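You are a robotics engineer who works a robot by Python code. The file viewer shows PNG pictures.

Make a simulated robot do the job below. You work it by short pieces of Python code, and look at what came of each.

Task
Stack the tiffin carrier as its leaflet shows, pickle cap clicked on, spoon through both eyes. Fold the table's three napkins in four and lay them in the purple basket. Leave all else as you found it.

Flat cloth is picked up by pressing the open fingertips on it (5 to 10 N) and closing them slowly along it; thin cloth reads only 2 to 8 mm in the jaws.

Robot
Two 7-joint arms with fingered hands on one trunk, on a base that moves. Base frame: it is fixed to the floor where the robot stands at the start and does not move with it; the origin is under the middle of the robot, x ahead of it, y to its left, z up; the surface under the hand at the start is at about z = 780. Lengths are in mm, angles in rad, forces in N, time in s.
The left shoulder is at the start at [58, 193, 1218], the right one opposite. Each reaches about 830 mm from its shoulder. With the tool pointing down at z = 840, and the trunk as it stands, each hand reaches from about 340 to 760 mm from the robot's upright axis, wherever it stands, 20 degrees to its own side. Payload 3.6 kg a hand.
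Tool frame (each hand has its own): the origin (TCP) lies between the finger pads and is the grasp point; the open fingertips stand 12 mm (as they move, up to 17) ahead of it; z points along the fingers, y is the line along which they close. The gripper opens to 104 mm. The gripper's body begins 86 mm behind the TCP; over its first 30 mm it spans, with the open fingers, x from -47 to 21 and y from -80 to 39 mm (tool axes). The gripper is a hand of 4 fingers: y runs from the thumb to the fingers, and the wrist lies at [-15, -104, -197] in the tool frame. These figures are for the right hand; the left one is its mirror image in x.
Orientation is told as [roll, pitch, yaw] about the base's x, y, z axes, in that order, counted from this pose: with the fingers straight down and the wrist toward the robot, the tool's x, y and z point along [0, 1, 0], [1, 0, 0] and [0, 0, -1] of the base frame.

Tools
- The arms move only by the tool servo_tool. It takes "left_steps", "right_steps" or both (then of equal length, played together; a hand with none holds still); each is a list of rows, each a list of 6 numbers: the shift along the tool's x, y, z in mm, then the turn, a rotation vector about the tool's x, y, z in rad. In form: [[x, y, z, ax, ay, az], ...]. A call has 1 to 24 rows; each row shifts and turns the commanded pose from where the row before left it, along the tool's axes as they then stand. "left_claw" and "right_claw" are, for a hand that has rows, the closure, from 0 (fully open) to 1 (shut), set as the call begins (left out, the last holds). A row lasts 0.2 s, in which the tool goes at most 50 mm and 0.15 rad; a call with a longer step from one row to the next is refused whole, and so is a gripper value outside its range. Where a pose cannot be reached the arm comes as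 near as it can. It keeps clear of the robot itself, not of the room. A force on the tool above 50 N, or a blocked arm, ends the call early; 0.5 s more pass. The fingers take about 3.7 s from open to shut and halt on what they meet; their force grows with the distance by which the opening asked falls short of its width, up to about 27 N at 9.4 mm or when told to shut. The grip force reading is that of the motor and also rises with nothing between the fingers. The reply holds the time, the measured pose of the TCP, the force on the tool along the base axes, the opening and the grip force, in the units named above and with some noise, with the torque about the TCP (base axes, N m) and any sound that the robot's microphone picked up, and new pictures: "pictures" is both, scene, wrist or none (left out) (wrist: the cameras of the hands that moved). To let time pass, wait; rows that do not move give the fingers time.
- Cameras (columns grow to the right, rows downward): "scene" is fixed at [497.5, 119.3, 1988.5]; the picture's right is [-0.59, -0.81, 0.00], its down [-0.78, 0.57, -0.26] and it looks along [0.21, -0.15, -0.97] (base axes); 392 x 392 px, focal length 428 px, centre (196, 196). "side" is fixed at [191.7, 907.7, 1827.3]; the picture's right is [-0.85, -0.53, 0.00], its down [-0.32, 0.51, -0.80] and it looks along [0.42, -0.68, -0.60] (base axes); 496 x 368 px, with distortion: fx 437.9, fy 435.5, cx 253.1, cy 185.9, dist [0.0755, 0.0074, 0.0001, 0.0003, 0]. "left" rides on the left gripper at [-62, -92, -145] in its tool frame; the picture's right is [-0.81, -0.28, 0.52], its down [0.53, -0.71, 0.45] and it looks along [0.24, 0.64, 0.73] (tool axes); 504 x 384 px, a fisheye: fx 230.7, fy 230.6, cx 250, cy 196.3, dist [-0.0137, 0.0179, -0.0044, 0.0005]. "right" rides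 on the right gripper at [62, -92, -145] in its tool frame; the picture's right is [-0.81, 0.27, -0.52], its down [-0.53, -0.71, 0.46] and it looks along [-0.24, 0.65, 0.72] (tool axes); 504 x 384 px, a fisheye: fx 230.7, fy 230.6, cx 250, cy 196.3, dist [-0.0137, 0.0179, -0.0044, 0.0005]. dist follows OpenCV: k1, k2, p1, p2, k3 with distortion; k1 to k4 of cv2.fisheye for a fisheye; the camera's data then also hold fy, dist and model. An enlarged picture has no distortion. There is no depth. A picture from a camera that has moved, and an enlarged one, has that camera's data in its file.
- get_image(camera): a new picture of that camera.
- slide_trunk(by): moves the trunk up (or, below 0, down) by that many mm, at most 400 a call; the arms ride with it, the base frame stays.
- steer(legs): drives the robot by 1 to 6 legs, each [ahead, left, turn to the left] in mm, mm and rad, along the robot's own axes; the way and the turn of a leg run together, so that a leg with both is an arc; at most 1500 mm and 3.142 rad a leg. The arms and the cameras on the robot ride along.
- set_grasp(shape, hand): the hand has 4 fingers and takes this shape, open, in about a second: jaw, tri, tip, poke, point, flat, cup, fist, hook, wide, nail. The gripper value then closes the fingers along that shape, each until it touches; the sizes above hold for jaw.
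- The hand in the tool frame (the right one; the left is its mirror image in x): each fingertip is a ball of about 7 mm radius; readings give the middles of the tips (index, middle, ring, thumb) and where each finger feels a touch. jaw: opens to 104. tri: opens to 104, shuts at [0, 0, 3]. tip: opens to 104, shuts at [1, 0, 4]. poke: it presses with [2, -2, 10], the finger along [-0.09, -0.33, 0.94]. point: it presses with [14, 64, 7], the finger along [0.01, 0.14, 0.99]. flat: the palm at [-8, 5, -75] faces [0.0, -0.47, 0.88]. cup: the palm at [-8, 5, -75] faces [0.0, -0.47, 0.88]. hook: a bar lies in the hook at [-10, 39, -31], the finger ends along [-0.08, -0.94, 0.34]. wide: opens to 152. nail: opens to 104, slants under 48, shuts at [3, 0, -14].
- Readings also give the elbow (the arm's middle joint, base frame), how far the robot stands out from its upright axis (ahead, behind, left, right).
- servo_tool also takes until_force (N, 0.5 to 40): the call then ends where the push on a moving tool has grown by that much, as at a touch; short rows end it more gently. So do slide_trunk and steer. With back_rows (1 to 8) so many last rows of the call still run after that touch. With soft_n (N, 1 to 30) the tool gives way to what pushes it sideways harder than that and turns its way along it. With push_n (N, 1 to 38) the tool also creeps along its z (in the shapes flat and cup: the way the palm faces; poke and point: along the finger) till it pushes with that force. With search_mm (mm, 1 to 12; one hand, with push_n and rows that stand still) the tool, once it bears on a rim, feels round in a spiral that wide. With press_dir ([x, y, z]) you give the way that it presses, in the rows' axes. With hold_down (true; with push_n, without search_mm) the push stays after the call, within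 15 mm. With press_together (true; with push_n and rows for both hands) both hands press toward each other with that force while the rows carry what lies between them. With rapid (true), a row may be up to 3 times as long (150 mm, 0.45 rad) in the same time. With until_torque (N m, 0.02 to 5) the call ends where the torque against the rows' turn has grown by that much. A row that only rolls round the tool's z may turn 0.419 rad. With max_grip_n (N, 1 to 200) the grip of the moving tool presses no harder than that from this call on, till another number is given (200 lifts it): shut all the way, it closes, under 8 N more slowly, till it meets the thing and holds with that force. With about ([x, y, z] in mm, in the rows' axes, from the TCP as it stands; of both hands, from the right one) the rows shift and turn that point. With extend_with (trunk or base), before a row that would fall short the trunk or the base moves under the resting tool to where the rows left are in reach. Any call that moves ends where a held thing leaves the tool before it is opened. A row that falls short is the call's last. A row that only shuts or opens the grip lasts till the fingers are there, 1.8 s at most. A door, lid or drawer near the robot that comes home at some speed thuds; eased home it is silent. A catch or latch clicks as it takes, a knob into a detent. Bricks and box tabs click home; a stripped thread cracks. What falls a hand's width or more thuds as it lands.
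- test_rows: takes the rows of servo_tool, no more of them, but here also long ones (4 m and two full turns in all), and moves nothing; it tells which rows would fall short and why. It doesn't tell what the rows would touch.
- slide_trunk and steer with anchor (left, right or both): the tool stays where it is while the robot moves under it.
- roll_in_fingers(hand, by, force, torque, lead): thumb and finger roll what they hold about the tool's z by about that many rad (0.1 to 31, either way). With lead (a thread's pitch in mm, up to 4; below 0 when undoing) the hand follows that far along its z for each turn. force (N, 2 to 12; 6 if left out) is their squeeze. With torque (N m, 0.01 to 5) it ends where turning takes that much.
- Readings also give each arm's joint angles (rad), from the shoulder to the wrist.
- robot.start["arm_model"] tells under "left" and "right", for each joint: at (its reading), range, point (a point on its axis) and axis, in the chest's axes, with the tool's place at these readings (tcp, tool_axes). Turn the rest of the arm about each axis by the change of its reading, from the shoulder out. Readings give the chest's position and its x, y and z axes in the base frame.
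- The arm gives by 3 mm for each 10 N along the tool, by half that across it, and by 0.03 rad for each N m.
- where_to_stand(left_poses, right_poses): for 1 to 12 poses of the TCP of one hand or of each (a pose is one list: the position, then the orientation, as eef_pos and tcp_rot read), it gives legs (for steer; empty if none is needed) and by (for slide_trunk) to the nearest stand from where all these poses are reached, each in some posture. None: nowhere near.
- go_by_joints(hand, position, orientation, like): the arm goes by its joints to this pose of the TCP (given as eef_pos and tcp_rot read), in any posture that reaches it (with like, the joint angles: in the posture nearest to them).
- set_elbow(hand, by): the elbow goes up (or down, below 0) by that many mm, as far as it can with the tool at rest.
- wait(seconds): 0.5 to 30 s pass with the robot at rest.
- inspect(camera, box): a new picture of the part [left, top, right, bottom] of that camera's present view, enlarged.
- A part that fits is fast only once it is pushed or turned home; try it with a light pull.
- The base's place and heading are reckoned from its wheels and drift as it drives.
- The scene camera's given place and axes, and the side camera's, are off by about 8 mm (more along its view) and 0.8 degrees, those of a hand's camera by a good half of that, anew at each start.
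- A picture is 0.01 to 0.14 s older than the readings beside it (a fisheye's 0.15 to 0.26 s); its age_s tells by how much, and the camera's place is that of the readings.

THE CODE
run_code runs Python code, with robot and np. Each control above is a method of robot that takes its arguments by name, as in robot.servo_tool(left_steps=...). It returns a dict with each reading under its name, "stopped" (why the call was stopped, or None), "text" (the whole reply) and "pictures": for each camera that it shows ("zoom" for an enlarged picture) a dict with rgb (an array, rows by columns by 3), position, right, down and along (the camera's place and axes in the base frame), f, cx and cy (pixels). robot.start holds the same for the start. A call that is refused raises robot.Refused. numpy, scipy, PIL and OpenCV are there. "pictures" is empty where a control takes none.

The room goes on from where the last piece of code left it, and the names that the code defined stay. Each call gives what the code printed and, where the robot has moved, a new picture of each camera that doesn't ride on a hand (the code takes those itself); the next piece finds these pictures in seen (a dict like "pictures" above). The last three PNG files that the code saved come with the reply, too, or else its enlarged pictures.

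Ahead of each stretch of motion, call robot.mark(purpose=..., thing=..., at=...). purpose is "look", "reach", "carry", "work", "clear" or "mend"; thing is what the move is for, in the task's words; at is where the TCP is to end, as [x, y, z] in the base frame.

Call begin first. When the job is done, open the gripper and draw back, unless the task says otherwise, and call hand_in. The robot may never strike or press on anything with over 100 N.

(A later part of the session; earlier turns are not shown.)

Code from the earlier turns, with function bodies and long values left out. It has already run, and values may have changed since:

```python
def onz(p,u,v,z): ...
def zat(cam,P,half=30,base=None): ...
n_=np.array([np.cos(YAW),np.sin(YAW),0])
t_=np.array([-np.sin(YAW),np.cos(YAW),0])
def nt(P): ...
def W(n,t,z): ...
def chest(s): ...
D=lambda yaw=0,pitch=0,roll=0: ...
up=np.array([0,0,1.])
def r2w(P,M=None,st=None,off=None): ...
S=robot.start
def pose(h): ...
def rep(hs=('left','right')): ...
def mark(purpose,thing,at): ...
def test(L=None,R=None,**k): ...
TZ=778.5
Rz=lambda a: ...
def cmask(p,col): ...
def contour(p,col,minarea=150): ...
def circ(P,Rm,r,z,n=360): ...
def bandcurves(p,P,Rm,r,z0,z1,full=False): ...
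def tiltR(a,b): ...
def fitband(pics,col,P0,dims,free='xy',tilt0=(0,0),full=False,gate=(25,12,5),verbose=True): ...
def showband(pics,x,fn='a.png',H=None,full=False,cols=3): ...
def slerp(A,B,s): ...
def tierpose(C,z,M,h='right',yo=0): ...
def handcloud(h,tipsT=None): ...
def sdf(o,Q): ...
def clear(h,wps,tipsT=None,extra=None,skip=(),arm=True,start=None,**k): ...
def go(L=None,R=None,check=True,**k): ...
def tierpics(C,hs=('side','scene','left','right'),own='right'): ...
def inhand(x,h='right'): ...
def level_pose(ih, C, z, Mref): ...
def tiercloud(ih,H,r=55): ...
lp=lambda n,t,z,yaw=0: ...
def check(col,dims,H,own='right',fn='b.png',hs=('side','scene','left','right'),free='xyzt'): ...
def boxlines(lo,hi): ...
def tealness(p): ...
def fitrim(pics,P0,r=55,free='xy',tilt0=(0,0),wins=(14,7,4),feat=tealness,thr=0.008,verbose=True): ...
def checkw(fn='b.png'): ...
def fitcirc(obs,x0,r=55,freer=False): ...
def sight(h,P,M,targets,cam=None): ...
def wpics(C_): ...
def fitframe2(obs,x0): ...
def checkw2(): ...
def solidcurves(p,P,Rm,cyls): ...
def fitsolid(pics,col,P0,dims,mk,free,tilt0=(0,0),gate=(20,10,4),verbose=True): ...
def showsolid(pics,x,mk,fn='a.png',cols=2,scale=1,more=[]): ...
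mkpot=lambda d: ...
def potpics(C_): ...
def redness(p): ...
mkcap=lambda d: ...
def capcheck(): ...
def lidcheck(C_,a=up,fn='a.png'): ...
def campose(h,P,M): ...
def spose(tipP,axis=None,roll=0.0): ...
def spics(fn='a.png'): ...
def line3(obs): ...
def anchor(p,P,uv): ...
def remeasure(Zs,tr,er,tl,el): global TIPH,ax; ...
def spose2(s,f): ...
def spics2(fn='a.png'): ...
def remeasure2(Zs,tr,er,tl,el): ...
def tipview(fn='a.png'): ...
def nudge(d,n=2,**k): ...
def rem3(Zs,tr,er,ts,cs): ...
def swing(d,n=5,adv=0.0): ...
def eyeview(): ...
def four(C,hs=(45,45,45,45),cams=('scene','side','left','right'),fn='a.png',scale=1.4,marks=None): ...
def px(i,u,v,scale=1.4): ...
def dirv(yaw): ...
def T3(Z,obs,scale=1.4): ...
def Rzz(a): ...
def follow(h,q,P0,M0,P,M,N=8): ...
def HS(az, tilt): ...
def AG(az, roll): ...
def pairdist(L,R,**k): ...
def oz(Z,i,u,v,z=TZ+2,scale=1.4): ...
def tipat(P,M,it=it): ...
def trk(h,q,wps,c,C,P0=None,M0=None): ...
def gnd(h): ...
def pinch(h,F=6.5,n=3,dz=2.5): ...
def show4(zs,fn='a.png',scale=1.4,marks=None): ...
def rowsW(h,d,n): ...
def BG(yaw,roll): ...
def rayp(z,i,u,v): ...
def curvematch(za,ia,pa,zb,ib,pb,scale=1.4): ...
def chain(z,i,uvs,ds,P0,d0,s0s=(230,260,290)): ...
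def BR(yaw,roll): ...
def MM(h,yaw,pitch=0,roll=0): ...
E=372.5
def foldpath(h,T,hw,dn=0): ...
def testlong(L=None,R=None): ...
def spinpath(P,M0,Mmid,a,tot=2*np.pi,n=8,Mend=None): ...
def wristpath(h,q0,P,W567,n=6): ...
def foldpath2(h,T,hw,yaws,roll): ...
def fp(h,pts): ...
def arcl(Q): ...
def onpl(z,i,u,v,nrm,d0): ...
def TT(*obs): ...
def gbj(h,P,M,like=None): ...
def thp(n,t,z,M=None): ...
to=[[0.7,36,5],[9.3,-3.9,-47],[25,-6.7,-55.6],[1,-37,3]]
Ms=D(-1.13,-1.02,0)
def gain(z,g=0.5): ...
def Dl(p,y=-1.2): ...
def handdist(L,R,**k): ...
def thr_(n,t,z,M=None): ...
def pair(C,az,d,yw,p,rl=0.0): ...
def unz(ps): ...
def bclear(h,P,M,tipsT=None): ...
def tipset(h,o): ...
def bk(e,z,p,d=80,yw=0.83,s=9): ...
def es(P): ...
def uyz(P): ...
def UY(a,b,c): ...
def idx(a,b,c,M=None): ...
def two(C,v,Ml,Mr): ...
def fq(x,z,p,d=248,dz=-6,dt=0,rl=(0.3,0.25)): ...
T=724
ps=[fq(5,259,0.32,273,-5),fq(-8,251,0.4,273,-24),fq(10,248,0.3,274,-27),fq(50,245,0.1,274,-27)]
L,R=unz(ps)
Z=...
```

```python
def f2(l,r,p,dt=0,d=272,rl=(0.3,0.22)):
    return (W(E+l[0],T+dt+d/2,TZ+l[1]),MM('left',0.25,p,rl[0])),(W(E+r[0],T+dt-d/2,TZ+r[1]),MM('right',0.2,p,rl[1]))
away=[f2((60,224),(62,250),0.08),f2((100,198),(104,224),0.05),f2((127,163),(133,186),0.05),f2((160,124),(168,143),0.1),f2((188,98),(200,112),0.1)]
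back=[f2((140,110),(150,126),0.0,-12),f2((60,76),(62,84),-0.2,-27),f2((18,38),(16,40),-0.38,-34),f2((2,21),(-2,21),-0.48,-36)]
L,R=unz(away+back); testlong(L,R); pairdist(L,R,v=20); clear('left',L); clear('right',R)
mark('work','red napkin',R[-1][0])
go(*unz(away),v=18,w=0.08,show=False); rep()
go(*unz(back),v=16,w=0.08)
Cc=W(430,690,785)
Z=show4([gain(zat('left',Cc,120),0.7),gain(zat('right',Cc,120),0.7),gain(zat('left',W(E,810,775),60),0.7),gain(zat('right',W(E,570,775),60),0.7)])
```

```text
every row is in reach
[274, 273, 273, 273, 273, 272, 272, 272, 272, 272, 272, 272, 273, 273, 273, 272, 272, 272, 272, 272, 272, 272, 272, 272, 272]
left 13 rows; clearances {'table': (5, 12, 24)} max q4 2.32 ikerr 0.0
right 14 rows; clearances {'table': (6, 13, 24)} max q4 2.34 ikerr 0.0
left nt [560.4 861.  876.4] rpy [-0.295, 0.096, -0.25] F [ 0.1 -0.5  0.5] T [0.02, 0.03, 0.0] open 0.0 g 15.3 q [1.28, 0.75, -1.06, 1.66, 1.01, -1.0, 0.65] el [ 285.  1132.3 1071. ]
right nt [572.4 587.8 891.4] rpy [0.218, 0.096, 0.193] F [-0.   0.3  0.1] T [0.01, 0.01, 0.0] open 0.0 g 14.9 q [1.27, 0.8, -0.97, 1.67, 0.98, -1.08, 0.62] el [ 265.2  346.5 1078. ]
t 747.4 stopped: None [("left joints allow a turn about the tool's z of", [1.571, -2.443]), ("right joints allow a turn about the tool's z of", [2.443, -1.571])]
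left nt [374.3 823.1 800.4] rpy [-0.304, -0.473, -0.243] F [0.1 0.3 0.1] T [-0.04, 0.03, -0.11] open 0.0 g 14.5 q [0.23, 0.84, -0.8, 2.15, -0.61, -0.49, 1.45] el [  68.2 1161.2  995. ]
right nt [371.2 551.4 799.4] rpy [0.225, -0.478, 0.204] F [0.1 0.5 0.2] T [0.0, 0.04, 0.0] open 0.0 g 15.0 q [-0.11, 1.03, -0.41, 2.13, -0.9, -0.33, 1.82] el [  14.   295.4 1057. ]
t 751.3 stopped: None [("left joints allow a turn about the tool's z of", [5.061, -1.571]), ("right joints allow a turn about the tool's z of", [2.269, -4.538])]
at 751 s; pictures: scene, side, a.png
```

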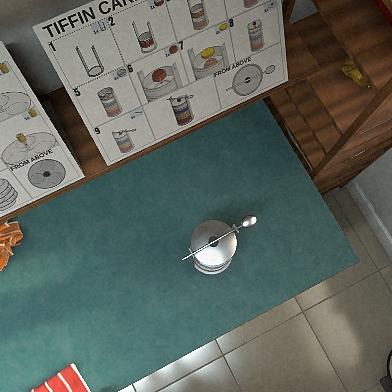

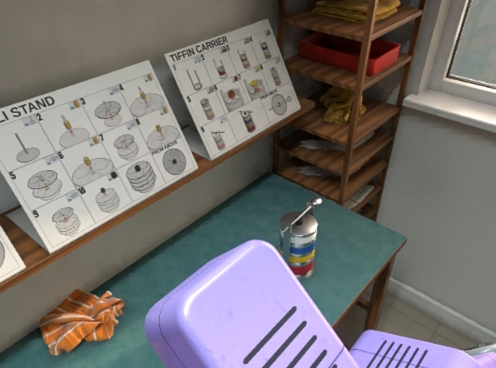

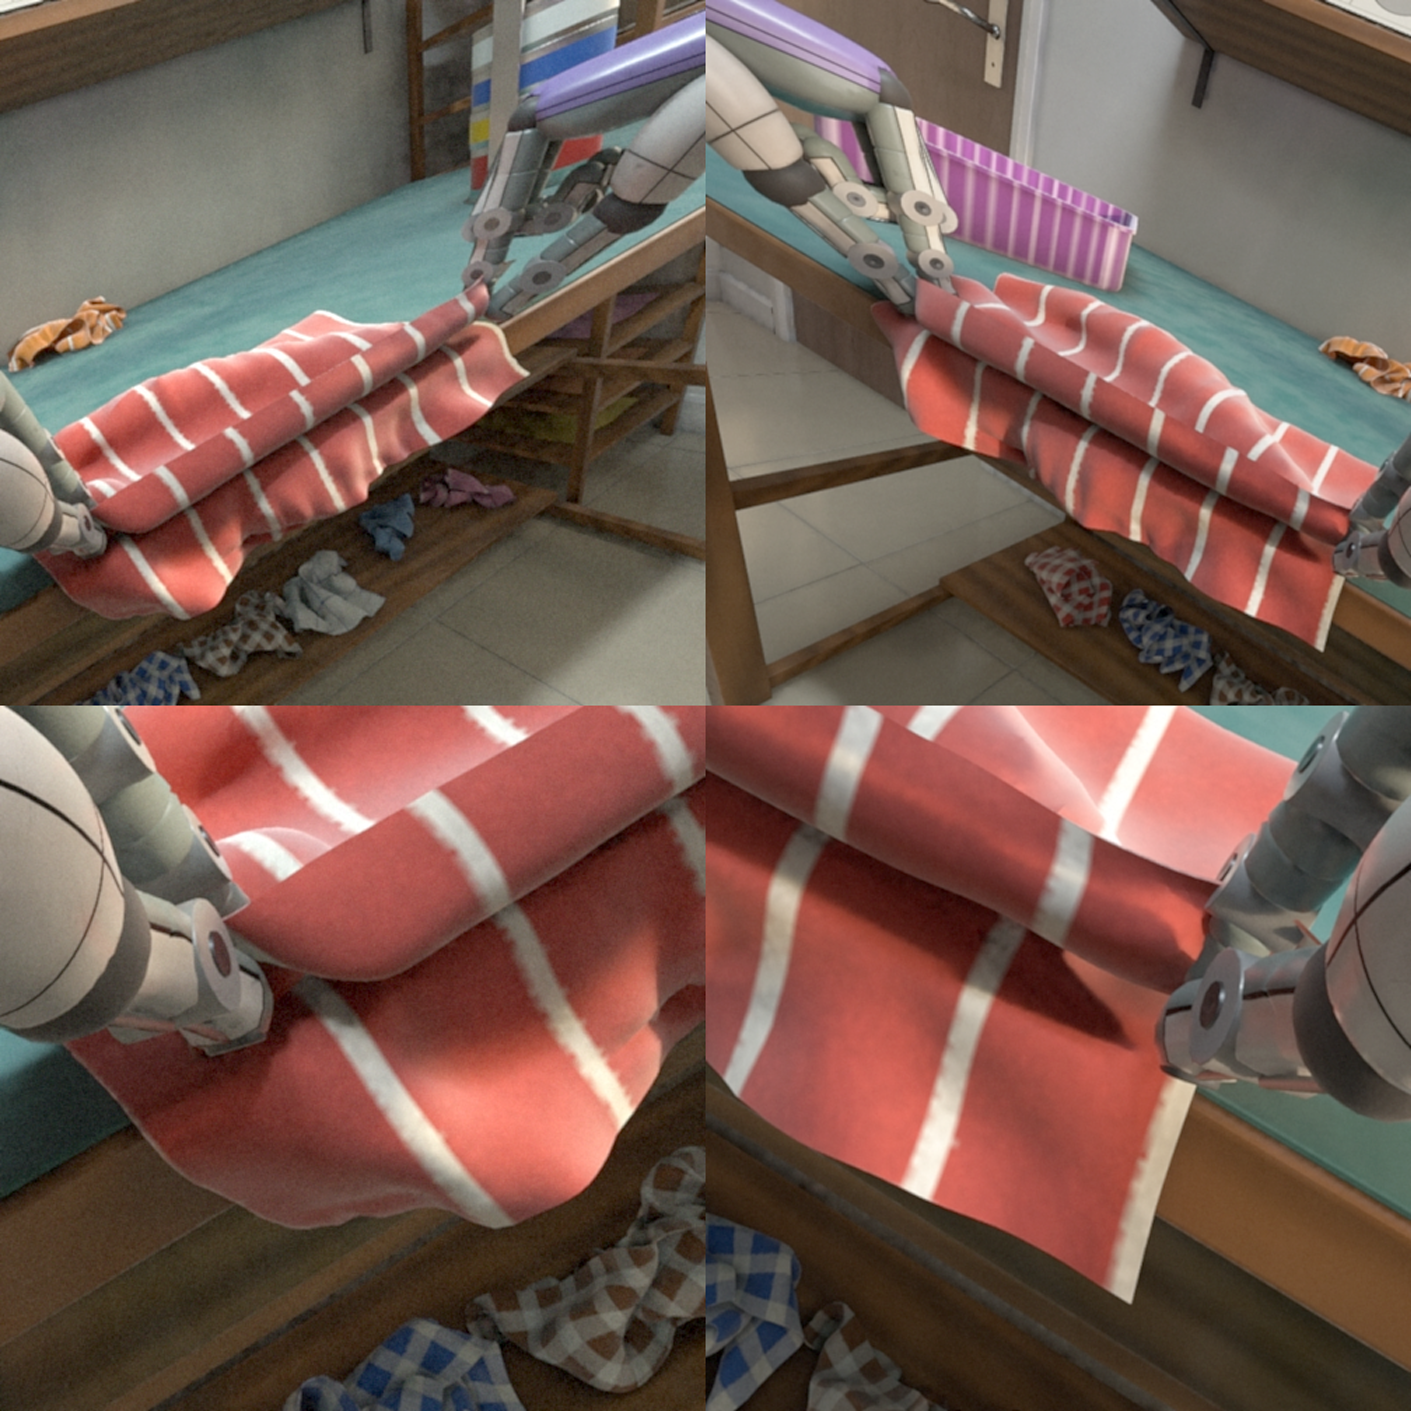

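```python
for a,b in [((187,617),(905,393)),((228,582),(970,448)),((277,540),(1025,465)),((340,513),(1068,517)),((380,472),(1135,540)),((435,445),(1190,580)),((492,405),(1252,614)),((527,375),(1323,651))]: T3(Z,{0:a,1:b})
print('fold')
for a,b in [((87,420),(1093,305)),((142,390),(1143,322)),((198,364),(1185,353)),((265,350),(1238,392))]: T3(Z,{0:a,1:b})
print(nt(oz(Z,0,320,312,788)),nt(oz(Z,1,1000,275,795)), nt(onz(seen['scene'],75,363,785)))
print('top hem')
for a,b in [((163,470),(965,302)),((232,430),(1030,340)),((295,393),(1093,375)),((355,358),(1160,410)),((408,325),(1232,450)),((462,296),(1305,490))]: T3(Z,{0:a,1:b})
```

```text
[348.4 801.9 746.7] [4.1, 4.1]
[361.5 768.5 729.7] [0.0, 0.0]
[363.3 733.2 736.5] [1.6, 1.6]
[357.8 692.5 730.3] [0.9, 0.9]
[363.3 654.6 735. ] [0.4, 0.4]
[359.3 616.  734.9] [0.2, 0.2]
[353.2 577.6 744. ] [0.1, 0.1]
[356.7 538.8 744.8] [0.3, 0.3]
fold
[444.4 785.5 814. ] [1.4, 1.4]
[443.8 745.3 818.1] [1.1, 1.1]
[438.4 705.4 816.9] [0.7, 0.7]
[432.  659.7 810.1] [2.3, 2.3]
[494.5 542.5 788. ] [452.5 878.1 795. ] [501.9 537.  785. ]
top hem
[364.1 782.8 808.8] [0.6, 0.6]
[366.  742.3 807.9] [0.1, 0.1]
[366.2 702.8 808.5] [0.1, 0.1]
[366.1 662.9 809.8] [0.2, 0.2]
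[367.6 622.3 810.2] [0.4, 0.4]
[366.6 582.4 810.8] [0.1, 0.1]
at 751 s; pictures: none, as the robot has not moved
```

```python
a,b=f2((-12,18),(-14,18),-0.7,-37,rl=(0.22,0.18))
go([a],[b],v=8,w=0.06,show=False)
mark('clear','red napkin',b[0]+up*80)
go([a],[b],lc=1-24/104,rc=1-24/104,N=5,show=False)
L=[(a[0]-a[1][:,2]*26+up*2,a[1]),(W(350,870,870),D(-0.6,-0.6,0))]
R=[(b[0]-b[1][:,2]*26+up*2,b[1]),(W(400,600,900),D(0.6,-0.35,0))]
testlong(L,R)
go(L,R,v=18,w=0.09)
Z=show4([gain(zat('left',Cc,110),0.7),gain(zat('right',Cc,125),0.7),gain(zat('left',W(E,820,775),55),0.7),gain(zat('right',W(440,830,790),45),0.7)])
```

```text
every row is in reach
left nt [350.  870.4 870.2] rpy [0.0, -0.599, -0.603] F [-0.1  0.9 -0.1] T [-0.09, -0.01, -0.12] open 24.5 g 0.0 q [0.01, 1.13, -0.58, 2.38, -0.82, -0.39, 1.46] el [  53.6 1217.7 1073. ]
right nt [399.6 600.8 899.9] rpy [0.009, -0.353, 0.598] F [ 0.2 -0.2  0.4] T [0.0, 0.05, 0.02] open 27.5 g 0.1 q [0.11, 0.26, 0.14, 2.42, -2.37, 1.2, 2.72] el [ 16.7 471.8 923. ]
t 757.0 stopped: None [("left joints allow a turn about the tool's z of", [4.712, -1.745]), ("right joints allow a turn about the tool's z of", [0.349, -4.887])]
at 757 s; pictures: scene, side, a.png
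```

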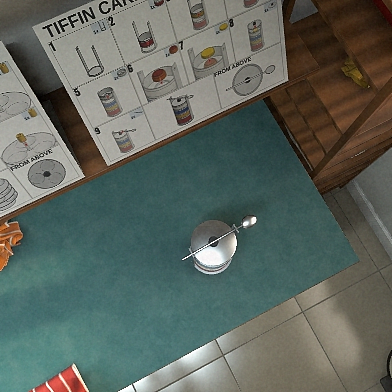

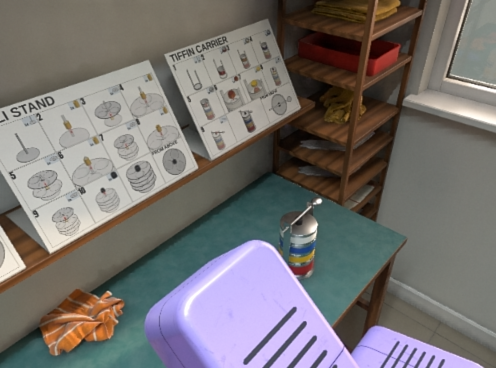

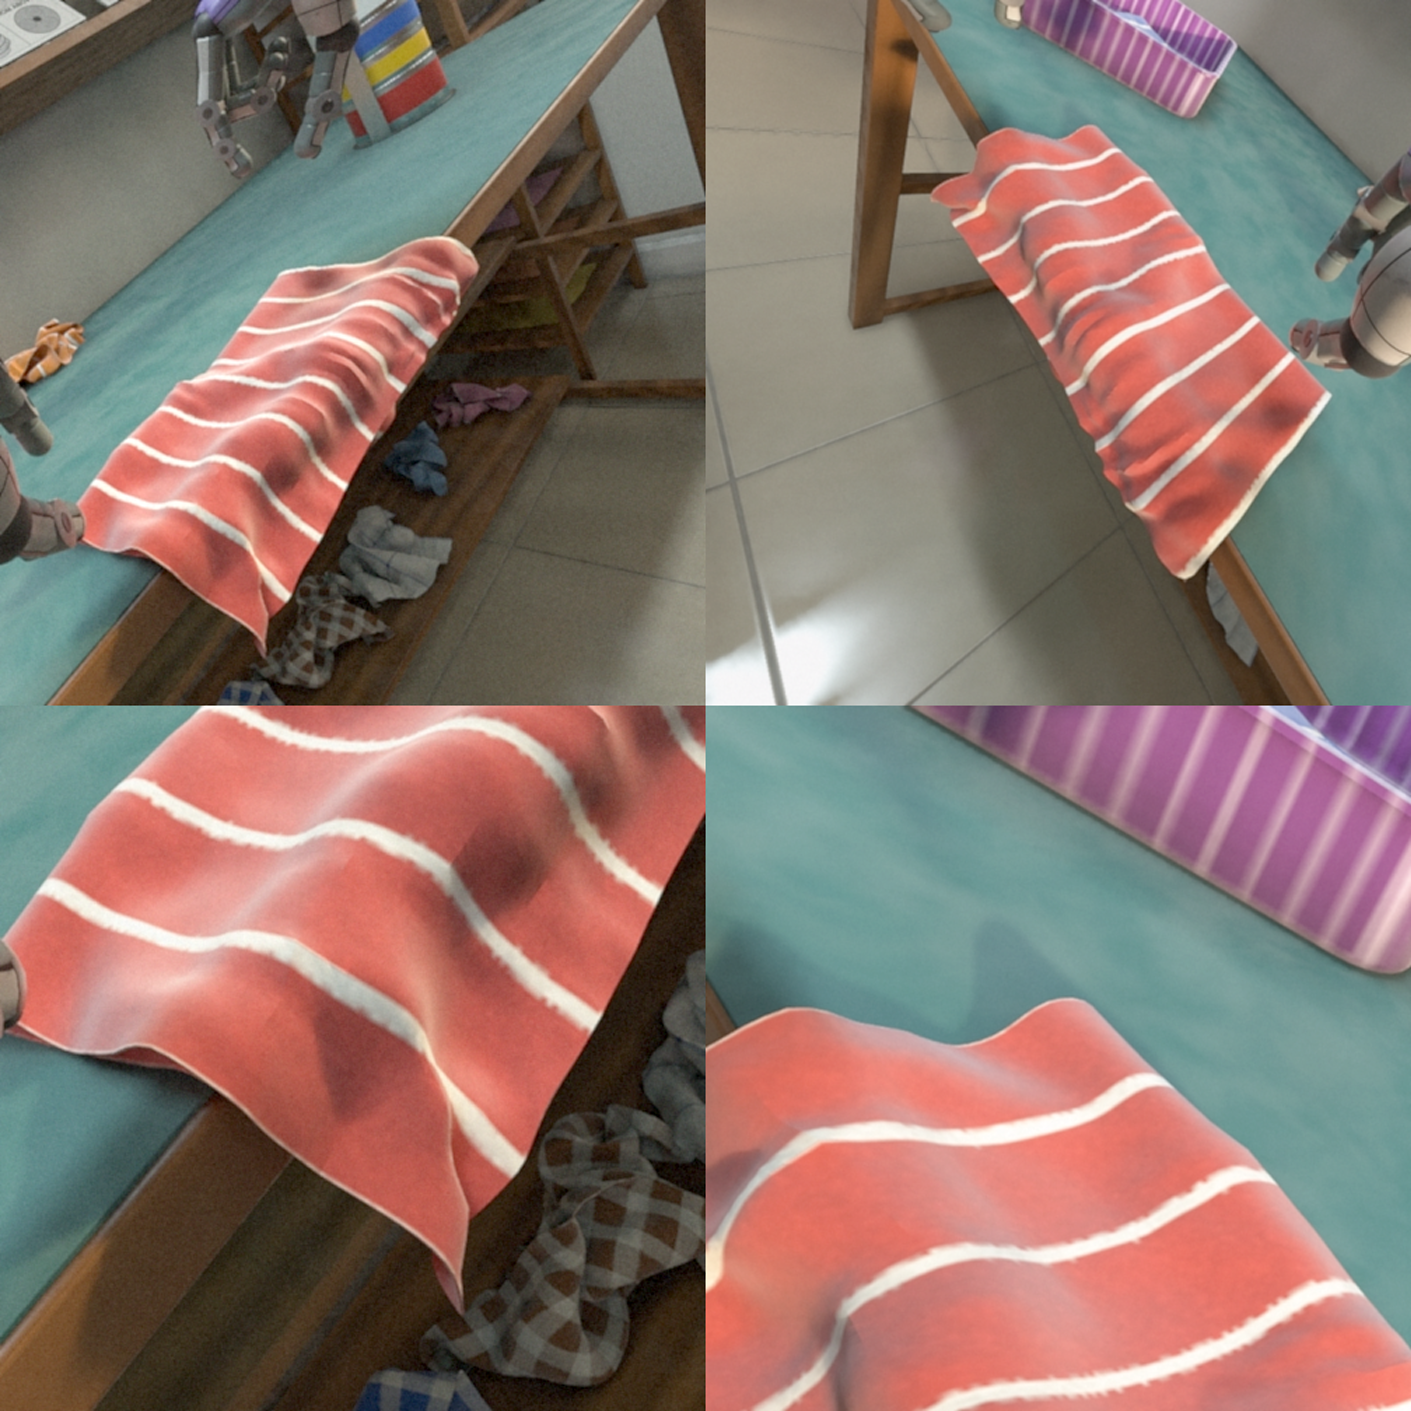

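```python
print('top hem')
for a,b in [((266,655),(933,197)),((288,598),(953,222)),((320,540),(980,260)),((348,485),(1012,302)),((375,437),(1042,345)),((403,390),(1068,392)),((433,345),(1097,448))]: T3(Z,{0:a,1:b})
print('fold')
for a,b in [((95,483),(1117,150)),((128,440),(1148,178)),((162,408),(1178,213)),((280,273),(1330,397))]: T3(Z,{0:a,1:b})
T3(Z,{2:(45,885),3:(1165,1080)})
_=curvematch(Z[2],2,[(20,1022),(80,1052),(150,1047),(230,1095),(300,1160),(380,1215)],Z[3],3,[(1085,1003),(1060,998),(1000,1030),(955,1045),(880,1025),(800,1008),(706,1048)])
print(nt(oz(Z,3,1078,998,797)),nt(oz(Z,3,1078,998,803)))
print('right corner'); T3(Z,{0:(478,265),1:(1185,578)})
```

```text
top hem
[336.9 845.  732.4] [0.2, 0.2]
[340.1 815.8 736.4] [0.5, 0.5]
[343.9 778.4 736.6] [0.5, 0.5]
[348.8 738.7 737.3] [0.4, 0.4]
[351.5 700.3 739.1] [0.2, 0.2]
[350.2 662.5 744. ] [0.5, 0.5]
[347.9 623.4 748.7] [0.4, 0.4]
fold
[445.7 825.2 799.8] [0.5, 0.5]
[451.9 785.6 802.3] [0.5, 0.5]
[458.8 745.6 798.1] [1.4, 1.4]
[477.3 555.  795.3] [0.9, 0.9]
[448.3 824.7 799.8] [0.2, 0.2]
(20, 1022) -> (1017, 1021) [427. 858. 790.] 0.0
(80, 1052) -> (939, 1041) [409. 856. 784.] 0.0
(150, 1047) -> (803, 1009) [376. 851. 795.] 0.0
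(230, 1095) -> (712, 1045) [360. 849. 785.] 0.1
(300, 1160) -> (706, 1048) [355. 851. 776.] 7.3
(380, 1215) -> (706, 1048) [349. 850. 771.] 15.3
[442.7 860.9 797. ] [437.  852.9 803. ]
right corner
[350.9 541.9 756.6] [0.7, 0.7]
at 757 s; pictures: none, as the robot has not moved
```

```python
Mr2=D(1.6,0.025,0)
L=[(W(345,905,815),D(-0.95,-0.85,0)),thp(354,905,738)]
R=[(W(425,720,905),D(1.2,-0.1,0)),(W(428,822,860),Mr2)]
test(L,R); handdist(L,R); clear('left',L,tipsT=to); clear('right',R)
c_,C_=r2w(*chest(S))
L2=L+[thp(366,825,728),(W(356,822,782),Ms),(W(358,800,850),Dl(-0.6)),(W(365,700,886),Dl(-0.1)),(W(378,600,840),Dl(0.25)),(W(378,570,805),Dl(0.35))]
R2=R+[(W(425,838,792),Mr2),(W(425,838,792),Mr2),(W(428,810,845),D(1.6,-0.1,0)),(W(438,710,872),D(1.6,-0.25,0)),(W(452,620,835),D(1.6,-0.4,0)),(W(456,595,803),D(1.6,-0.45,0))]
testlong(L2,R2)
for h,x in (('left',L2),('right',R2)): trk(h,np.array(S[h+'_joint angles']),[(str(i),P,M) for i,(P,M) in enumerate(x)],c_,C_)
handdist(L2,R2)
```

```text
11 rows every row is in reach
left fingertips at the last pose, as now bent (base frame): [[504.0, 808.0, 785.0], [498.0, 864.0, 792.0], [511.0, 876.0, 793.0], [498.0, 828.0, 752.0]]
right fingertips at the last pose, as now bent (base frame): [[558.0, 762.0, 854.0], [564.0, 738.0, 906.0], [579.0, 733.0, 915.0], [552.0, 722.0, 856.0]]
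hand gap [232, 218, 205, 193, 182, 172, 155, 131, 107, 83, 75]
left 8 rows; clearances {'table': (10, 7, 16)} max q4 2.34 ikerr 0.0
right 11 rows; clearances {} max q4 2.41 ikerr 0.0
every row is in reach
left 0 0.0 [-0.12, 0.64, -0.04, 1.82, -0.77, 0.79, 1.16] el [ -30. 1125.  987.] wr [ 231. 1090.  867.]
left 1 0.0 [0.18, 0.52, -0.17, 1.35, -0.72, 1.21, 0.99] el [  38. 1091.  946.] wr [ 279. 1097.  785.]
left 2 0.0 [0.23, 0.39, -0.27, 1.38, -0.81, 1.07, 0.98] el [  47. 1053.  927.] wr [ 291. 1017.  775.]
left 3 0.0 [0.15, 0.45, -0.24, 1.51, -0.79, 1.04, 1.02] el [  25. 1069.  937.] wr [ 275. 1030.  796.]
left 4 0.0 [0.34, 0.89, -0.58, 2.09, -1.42, 0.48, 1.98] el [  82. 1171. 1007.] wr [300. 990. 954.]
left 5 0.0 [0.73, 0.36, -0.75, 2.21, -2.45, 1.39, 2.98] el [ 185. 1031.  940.] wr [ 334.  821. 1072.]
left 6 0.0 [0.87, -0.12, -0.9, 1.68, -2.75, 1.65, 2.98] el [225. 879. 951.] wr [ 373.  654. 1057.]
left 7 0.0 [0.91, -0.24, -0.95, 1.41, -2.81, 1.59, 2.98] el [229. 842. 965.] wr [ 381.  604. 1026.]
right 0 0.0 [0.68, 0.25, -0.33, 2.11, -2.3, 1.61, 2.64] el [180. 486. 932.] wr [ 394.  599. 1091.]
right 1 0.0 [0.89, 0.06, -0.62, 1.71, -2.32, 1.61, 2.39] el [238. 553. 952.] wr [ 446.  723. 1060.]
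right 2 0.0 [0.82, 0.04, -0.67, 1.54, -2.37, 1.44, 2.28] el [220. 561. 942.] wr [443. 739. 992.]
right 3 0.0 [0.82, 0.04, -0.67, 1.54, -2.37, 1.44, 2.28] el [220. 561. 942.] wr [443. 739. 992.]
right 4 0.0 [0.81, 0.12, -0.55, 1.71, -2.21, 1.52, 2.28] el [218. 534. 941.] wr [ 447.  687. 1031.]
right 5 0.0 [0.75, 0.31, -0.3, 1.77, -1.9, 1.58, 2.11] el [199. 469. 944.] wr [ 457.  560. 1037.]
right 6 0.0 [0.7, 0.41, -0.12, 1.5, -1.67, 1.61, 1.75] el [184. 435. 951.] wr [472. 447. 976.]
right 7 0.0 [0.71, 0.41, -0.09, 1.31, -1.62, 1.63, 1.58] el [188. 433. 953.] wr [476. 416. 935.]
hand gap [234, 225, 218, 212, 199, 184, 154, 103, 67, 41, 35, 18, 15, 11, 8, 6, 4, 0, -2, -3, -3, -2]
at 757 s; pictures: scene, side
```

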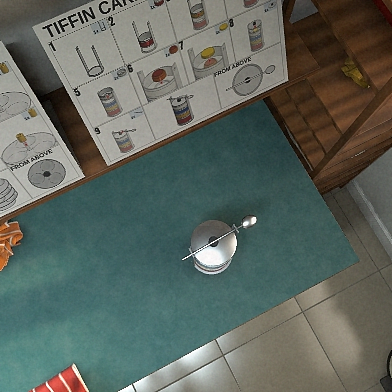

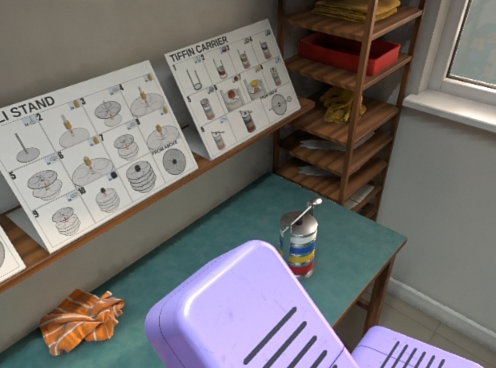

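```python
Mr2=D(1.6,0.025,0.25)
R=[(W(425,720,905),D(1.2,-0.1,0.1)),(W(430,815,855),Mr2)]
mark('reach','red napkin',W(356,822,782))
go(L,R,lc=1-56/104,rc=1-34/104,v=28,w=0.1)
Z=show4([gain(zat('left',W(360,830,765),50),0.6),gain(zat('right',W(370,830,770),60),0.6),gain(zat('left',W(430,850,790),35),0.6),gain(zat('right',W(435,850,790),45),0.7)])
```

```text
left nt [361.2 889.6 771.1] rpy [0.0, -1.019, -1.128] F [ 0.4  1.3 -0.1] T [-0.02, -0.01, -0.16] open 55.0 g 0.0 q [0.18, 0.45, -0.07, 1.35, -0.83, 1.26, 1.05] el [  48.8 1075.4  938. ]
right nt [430.1 814.4 854.1] rpy [0.248, 0.03, 1.603] F [0.2 0.  0.4] T [-0.03, 0.01, 0.0] open 35.5 g 0.0 q [1.06, 0.13, -0.74, 1.47, -2.01, 1.58, 2.47] el [285.6 532.7 984. ]
t 760.5 stopped: None [("left joints allow a turn about the tool's z of", [3.665, -4.189]), ("right joints allow a turn about the tool's z of", [0.698, -1.222])]
at 761 s; pictures: scene, side, a.png
```

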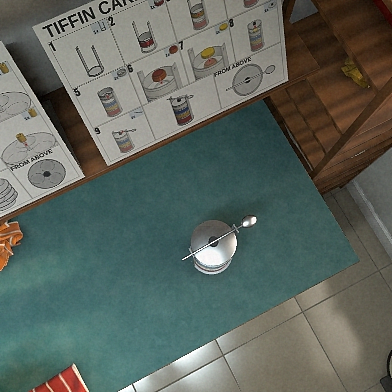

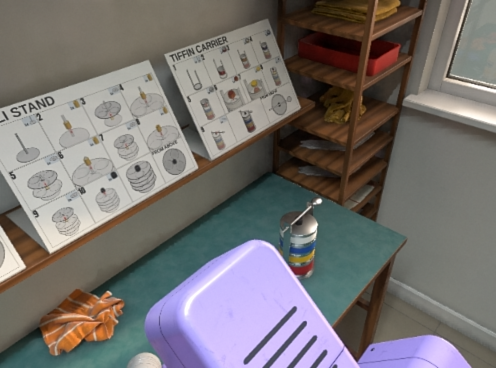

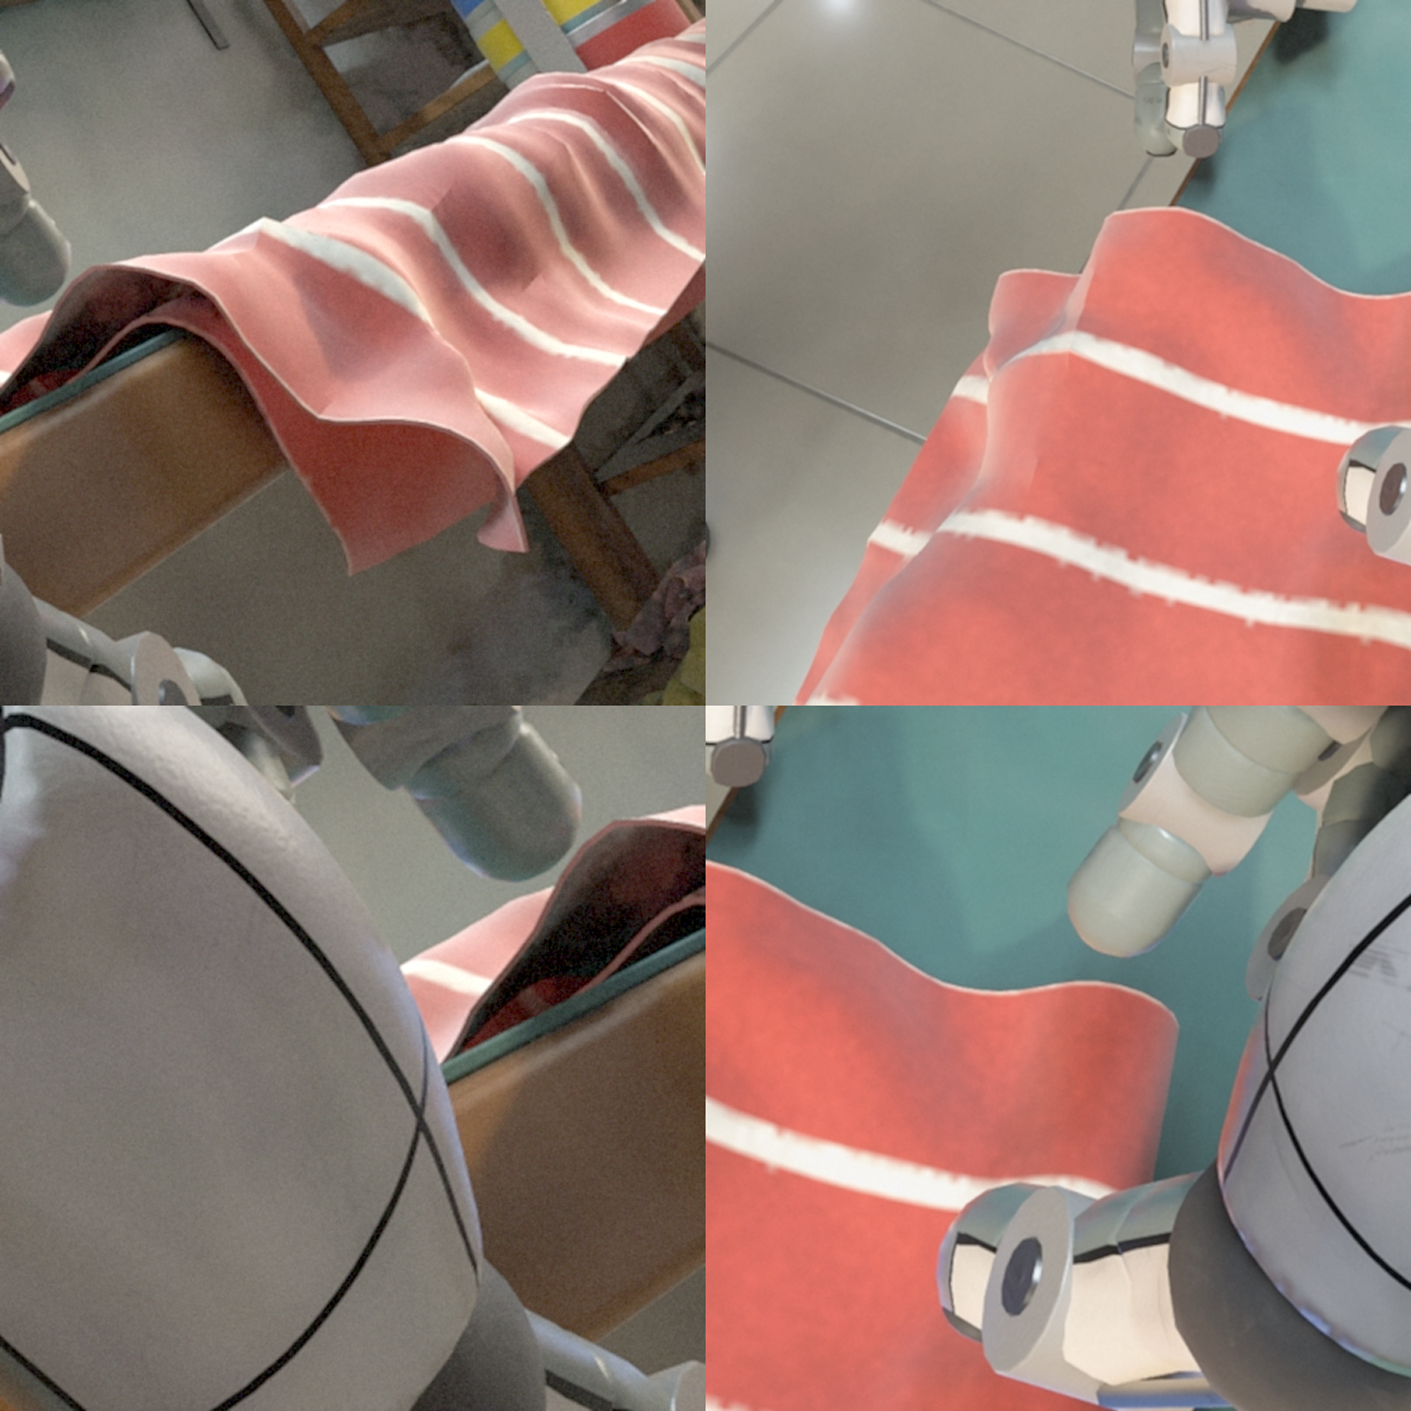

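```python
for t0 in (838,845,852): print(t0,nt(onpl(Z[0],0,350,575,t_,W(0,t0,0)@t_)),nt(onpl(Z[0],0,240,375,t_,W(0,t0,0)@t_)),nt(onpl(Z[0],0,165,318,t_,W(0,t0,0)@t_)),nt(onpl(Z[0],0,485,505,t_,W(0,t0-25,0)@t_)))
T3(Z,{0:(568,445),1:(955,392)}); T3(Z,{0:(265,222),1:(1075,340)}); T3(Z,{0:(527,551),1:(1000,273)})
print([nt(oz(Z,3,u,v,z)) for u,v,z in [(1175,1022,795),(1110,983,800),(950,988,785),(1152,1180,795)]])
```

```text
838 [374.6 838.  732.2] [372.8 838.  767.4] [380.  838.  781.4] [362.8 813.  729.1]
845 [369.  845.  733.6] [367.3 845.  767.4] [374.3 845.  781. ] [358.3 820.  730.4]
852 [363.5 852.  734.9] [361.8 852.  767.5] [368.5 852.  780.5] [353.7 827.  731.7]
[343.  813.5 732.5] [0.6, 0.6]
[368.8 815.4 787.3] [0.1, 0.1]
[336.1 848.5 728.1] [1.6, 1.6]
[array([450.8, 858.9, 795. ]), array([438.3, 857.3, 800. ]), array([417.1, 853.4, 785. ]), array([454.5, 833. , 795. ])]
at 761 s; pictures: none, as the robot has not moved
```

```python
Mr2=D(1.6,0.025,0.15)
Rw=[(W(427,816,815),Mr2),(W(430,817,803),Mr2),(W(435,817,795),Mr2)]
handdist([pose('left')],Rw,v=12)
mark('reach','red napkin',Rw[-1][0])
go(R=Rw,v=12,show=False)
pinch('right',F=6.5,n=2,dz=1.5)
Z=show4([gain(zat('left',W(400,830,785),50),0.6),gain(zat('right',W(435,825,785),50),0.7)])
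```

```text
hand gap [63, 56, 51, 47, 46, 49, 51]
right nt [434.7 817.8 791.8] rpy [0.152, 0.01, 1.598] F [ 1.8 -0.4  9.7] T [0.16, -0.03, -0.02] open 35.0 g 0.1 q [0.98, 0.14, -0.78, 1.39, -2.09, 1.4, 2.33] el [265.5 531.7 968. ]
t 763.5 stopped: None [("right joints allow a turn about the tool's z of", [0.698, -1.047])]
[[0.3, 22.2, 3.9], [-8.7, -2.5, -47.5], [-24.7, -6.6, -55.5], [-0.3, -24.8, 2.7]]
right nt [434.2 817.9 791.7] rpy [0.154, 0.016, 1.6] F [0.1 0.8 6.8] T [0.02, 0.01, 0.02] open 6.0 g 15.1 q [0.98, 0.14, -0.78, 1.39, -2.09, 1.4, 2.33] el [265.5 531.7 968. ]
t 766.8 stopped: None [('left_mean force', [0.61, 1.16, -0.09]), ('right_mean force', [0.32, 0.86, 6.43]), ("right joints allow a turn about the tool's z of", [0.698, -1.047])]
[[0.9, 14.4, 3.3], [-8.5, -2.5, -57.8], [-25.5, -5.6, -65.1], [-0.2, 0.6, 2.5]]
at 767 s; pictures: scene, side, a.png
```

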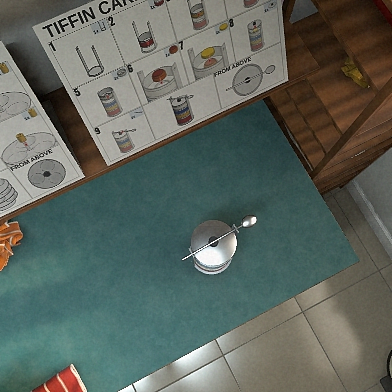

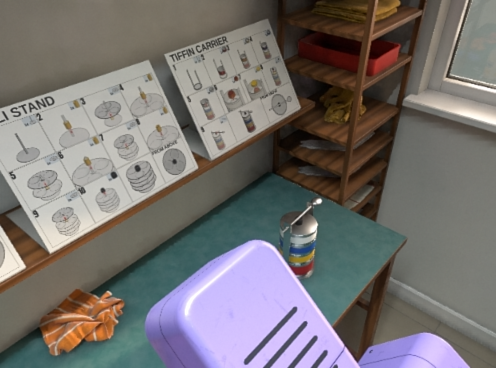

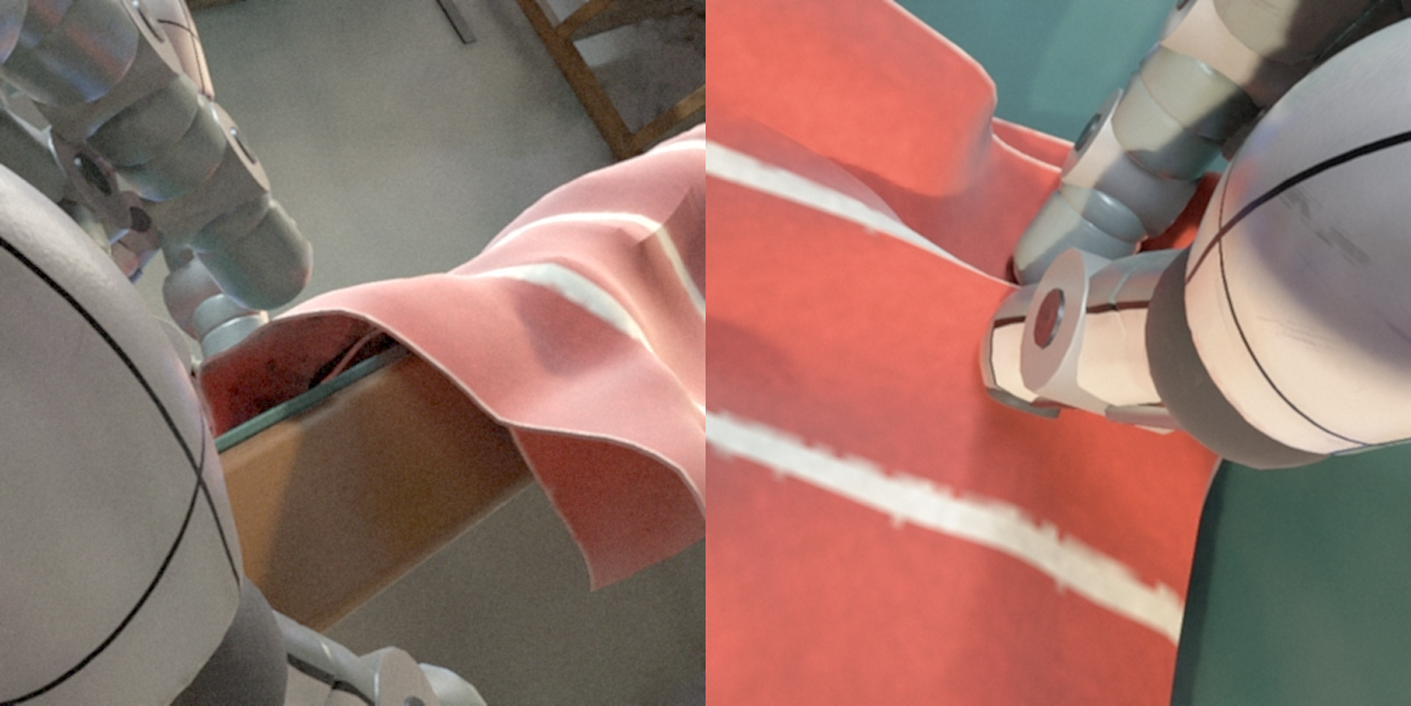

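```python
mark('work','red napkin',W(452,820,802))
go(R=[(W(437,818,799),Mr2),(W(453,821,802),Mr2)],v=6,hold=1); print(S['right_fingertips'])
Z=show4([gain(zat('left',W(380,835,770),45),0.6),gain(zat('right',W(400,835,785),70),0.7)])
```

```text
right nt [453.4 819.9 799.5] rpy [0.15, 0.026, 1.6] F [-0.1 -0.2  0.1] T [0.0, 0.01, 0.0] open 5.8 g 14.8 q [1.04, 0.11, -0.78, 1.32, -2.08, 1.41, 2.31] el [280.3 541.  979. ]
t 768.4 stopped: None [("right joints allow a turn about the tool's z of", [0.698, -0.873])]
[[0.9, 14.4, 3.3], [-9.3, -2.3, -59.5], [-25.2, -3.9, -66.4], [-0.2, 0.6, 2.5]]
at 768 s; pictures: scene, side, a.png
```

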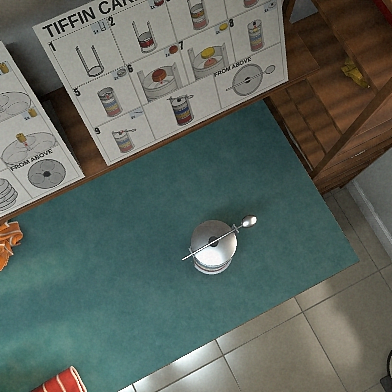

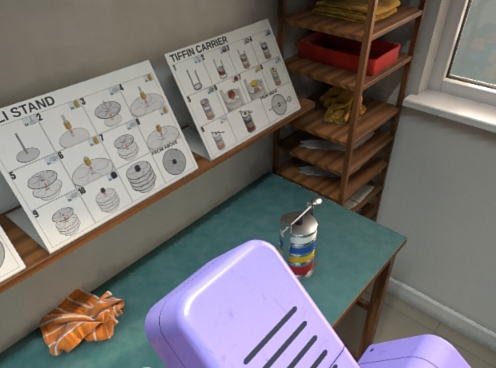

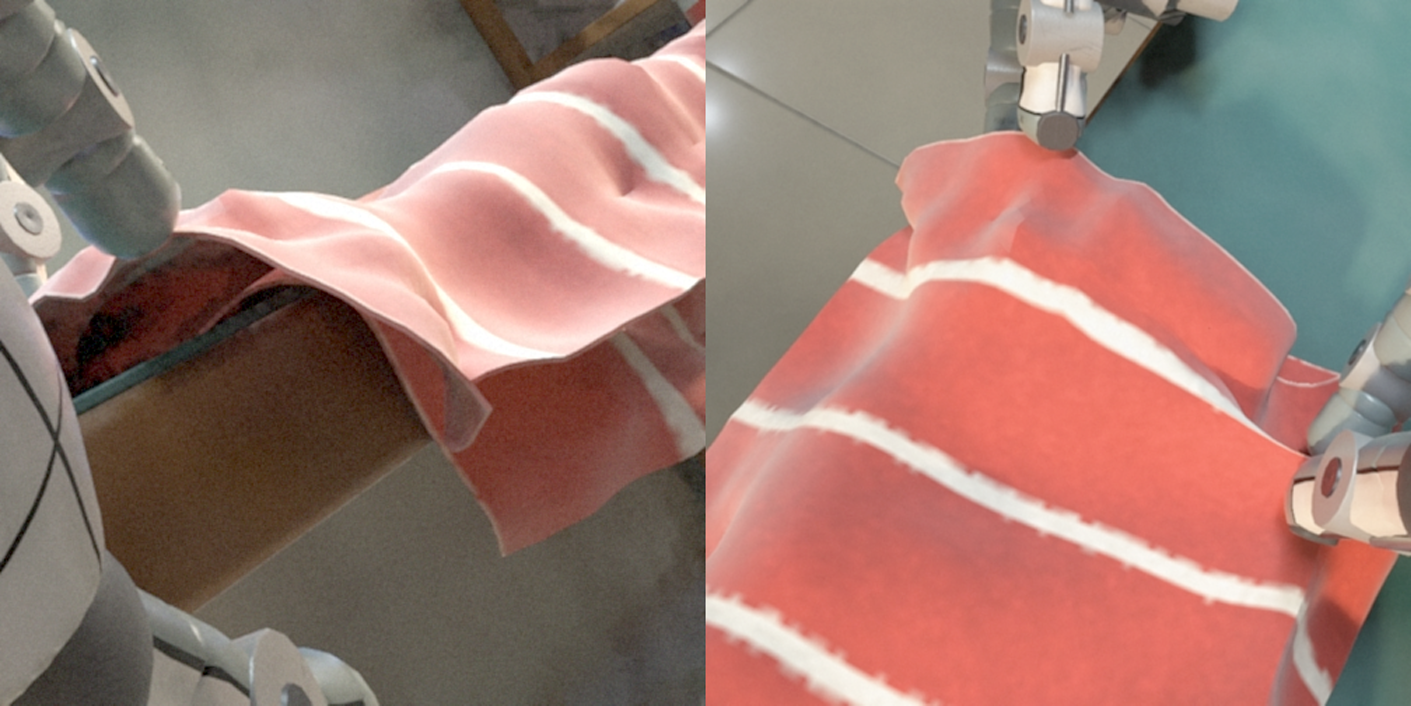

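```python
for n0 in (358,366,371): print(n0,[nt(onpl(Z[0],0,u,v,n_,W(n0,0,0)@n_)).round().tolist() for u,v in [(503,555),(440,440),(380,335),(700,450)]])
T3(Z,{0:(545,356),1:(858,270)}); T3(Z,{0:(492,408),1:(897,180)})
thW=np.array([1,-55.,2.5]); toW=[[0.7,55,4],[9.3,-3.9,-47],[25,-6.7,-55.6],[1,-55,2.5]]
def thw(n,t,z): return (W(n,t,z)-Ms@thW,Ms)
t=812
Lw=[thw(362,880,722),thw(378,t+12,712),thw(383,t,712),thw(383,t,724),thw(376,t,735),thw(366,t,742),thw(356,t,750),thw(348,t,760),thw(344,t,770)]
clear('left',Lw,tipsT=toW,v=12); test(Lw,v=12); handdist(Lw,[pose('right')],v=12)
for P,M in Lw: print(nt(P).round(),nt(P+M@np.array(toW[0])).round())
```

```text
358 [[358.0, 857.0, 737.0], [358.0, 856.0, 752.0], [358.0, 855.0, 767.0], [358.0, 804.0, 729.0]]
366 [[366.0, 847.0, 735.0], [366.0, 845.0, 751.0], [366.0, 845.0, 767.0], [366.0, 791.0, 727.0]]
371 [[371.0, 840.0, 734.0], [371.0, 839.0, 751.0], [371.0, 838.0, 767.0], [371.0, 783.0, 725.0]]
[346.7 842.3 754.4] [0.3, 0.3]
[339.8 868.2 754.1] [0.2, 0.2]
left 17 rows; clearances {'table': (-6, 9, 38)} max q4 1.71 ikerr 0.0
17 rows every row is in reach
left fingertips at the last pose, as now bent (base frame): [[483.0, 700.0, 846.0], [475.0, 764.0, 839.0], [488.0, 777.0, 841.0], [473.0, 737.0, 786.0]]
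hand gap [68, 61, 55, 51, 46, 39, 35, 31, 29, 27, 28, 35, 45, 55, 62, 64, 65]
[372. 855. 770.] [387. 827. 815.]
[388. 799. 760.] [403. 771. 805.]
[393. 787. 760.] [408. 759. 805.]
[393. 787. 772.] [408. 759. 817.]
[386. 787. 783.] [401. 759. 828.]
[376. 787. 790.] [391. 759. 835.]
[366. 787. 798.] [381. 759. 843.]
[358. 787. 808.] [373. 759. 853.]
[354. 787. 818.] [369. 759. 863.]
at 768 s; pictures: scene, side
```

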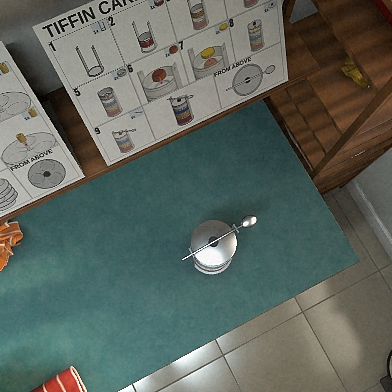

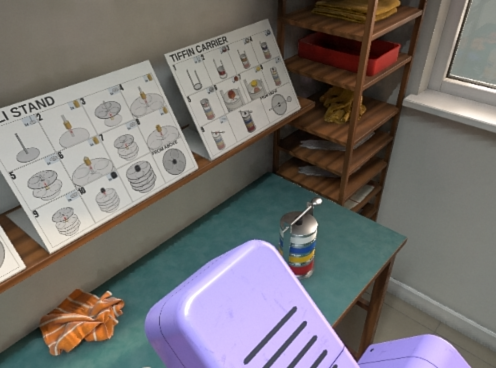

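```python
mark('mend','red napkin',W(439,808,799))
go(R=[(W(439,808,799),Mr2)],v=6,hold=2)
Z=show4([gain(zat('left',W(380,835,770),45),0.6),gain(zat('right',W(400,835,785),70),0.7)])
```

```text
right nt [438.6 808.3 798.6] rpy [0.15, 0.028, 1.6] F [0.3 0.2 0.2] T [-0.04, 0.04, 0.02] open 5.8 g 14.7 q [1.0, 0.16, -0.78, 1.41, -2.08, 1.42, 2.34] el [268.6 525.  971. ]
t 769.9 stopped: None [('left_mean force', [0.63, 1.14, -0.1]), ('right_mean force', [0.29, 0.21, 0.33]), ("right joints allow a turn about the tool's z of", [0.698, -1.222])]
at 770 s; pictures: scene, side, a.png
```

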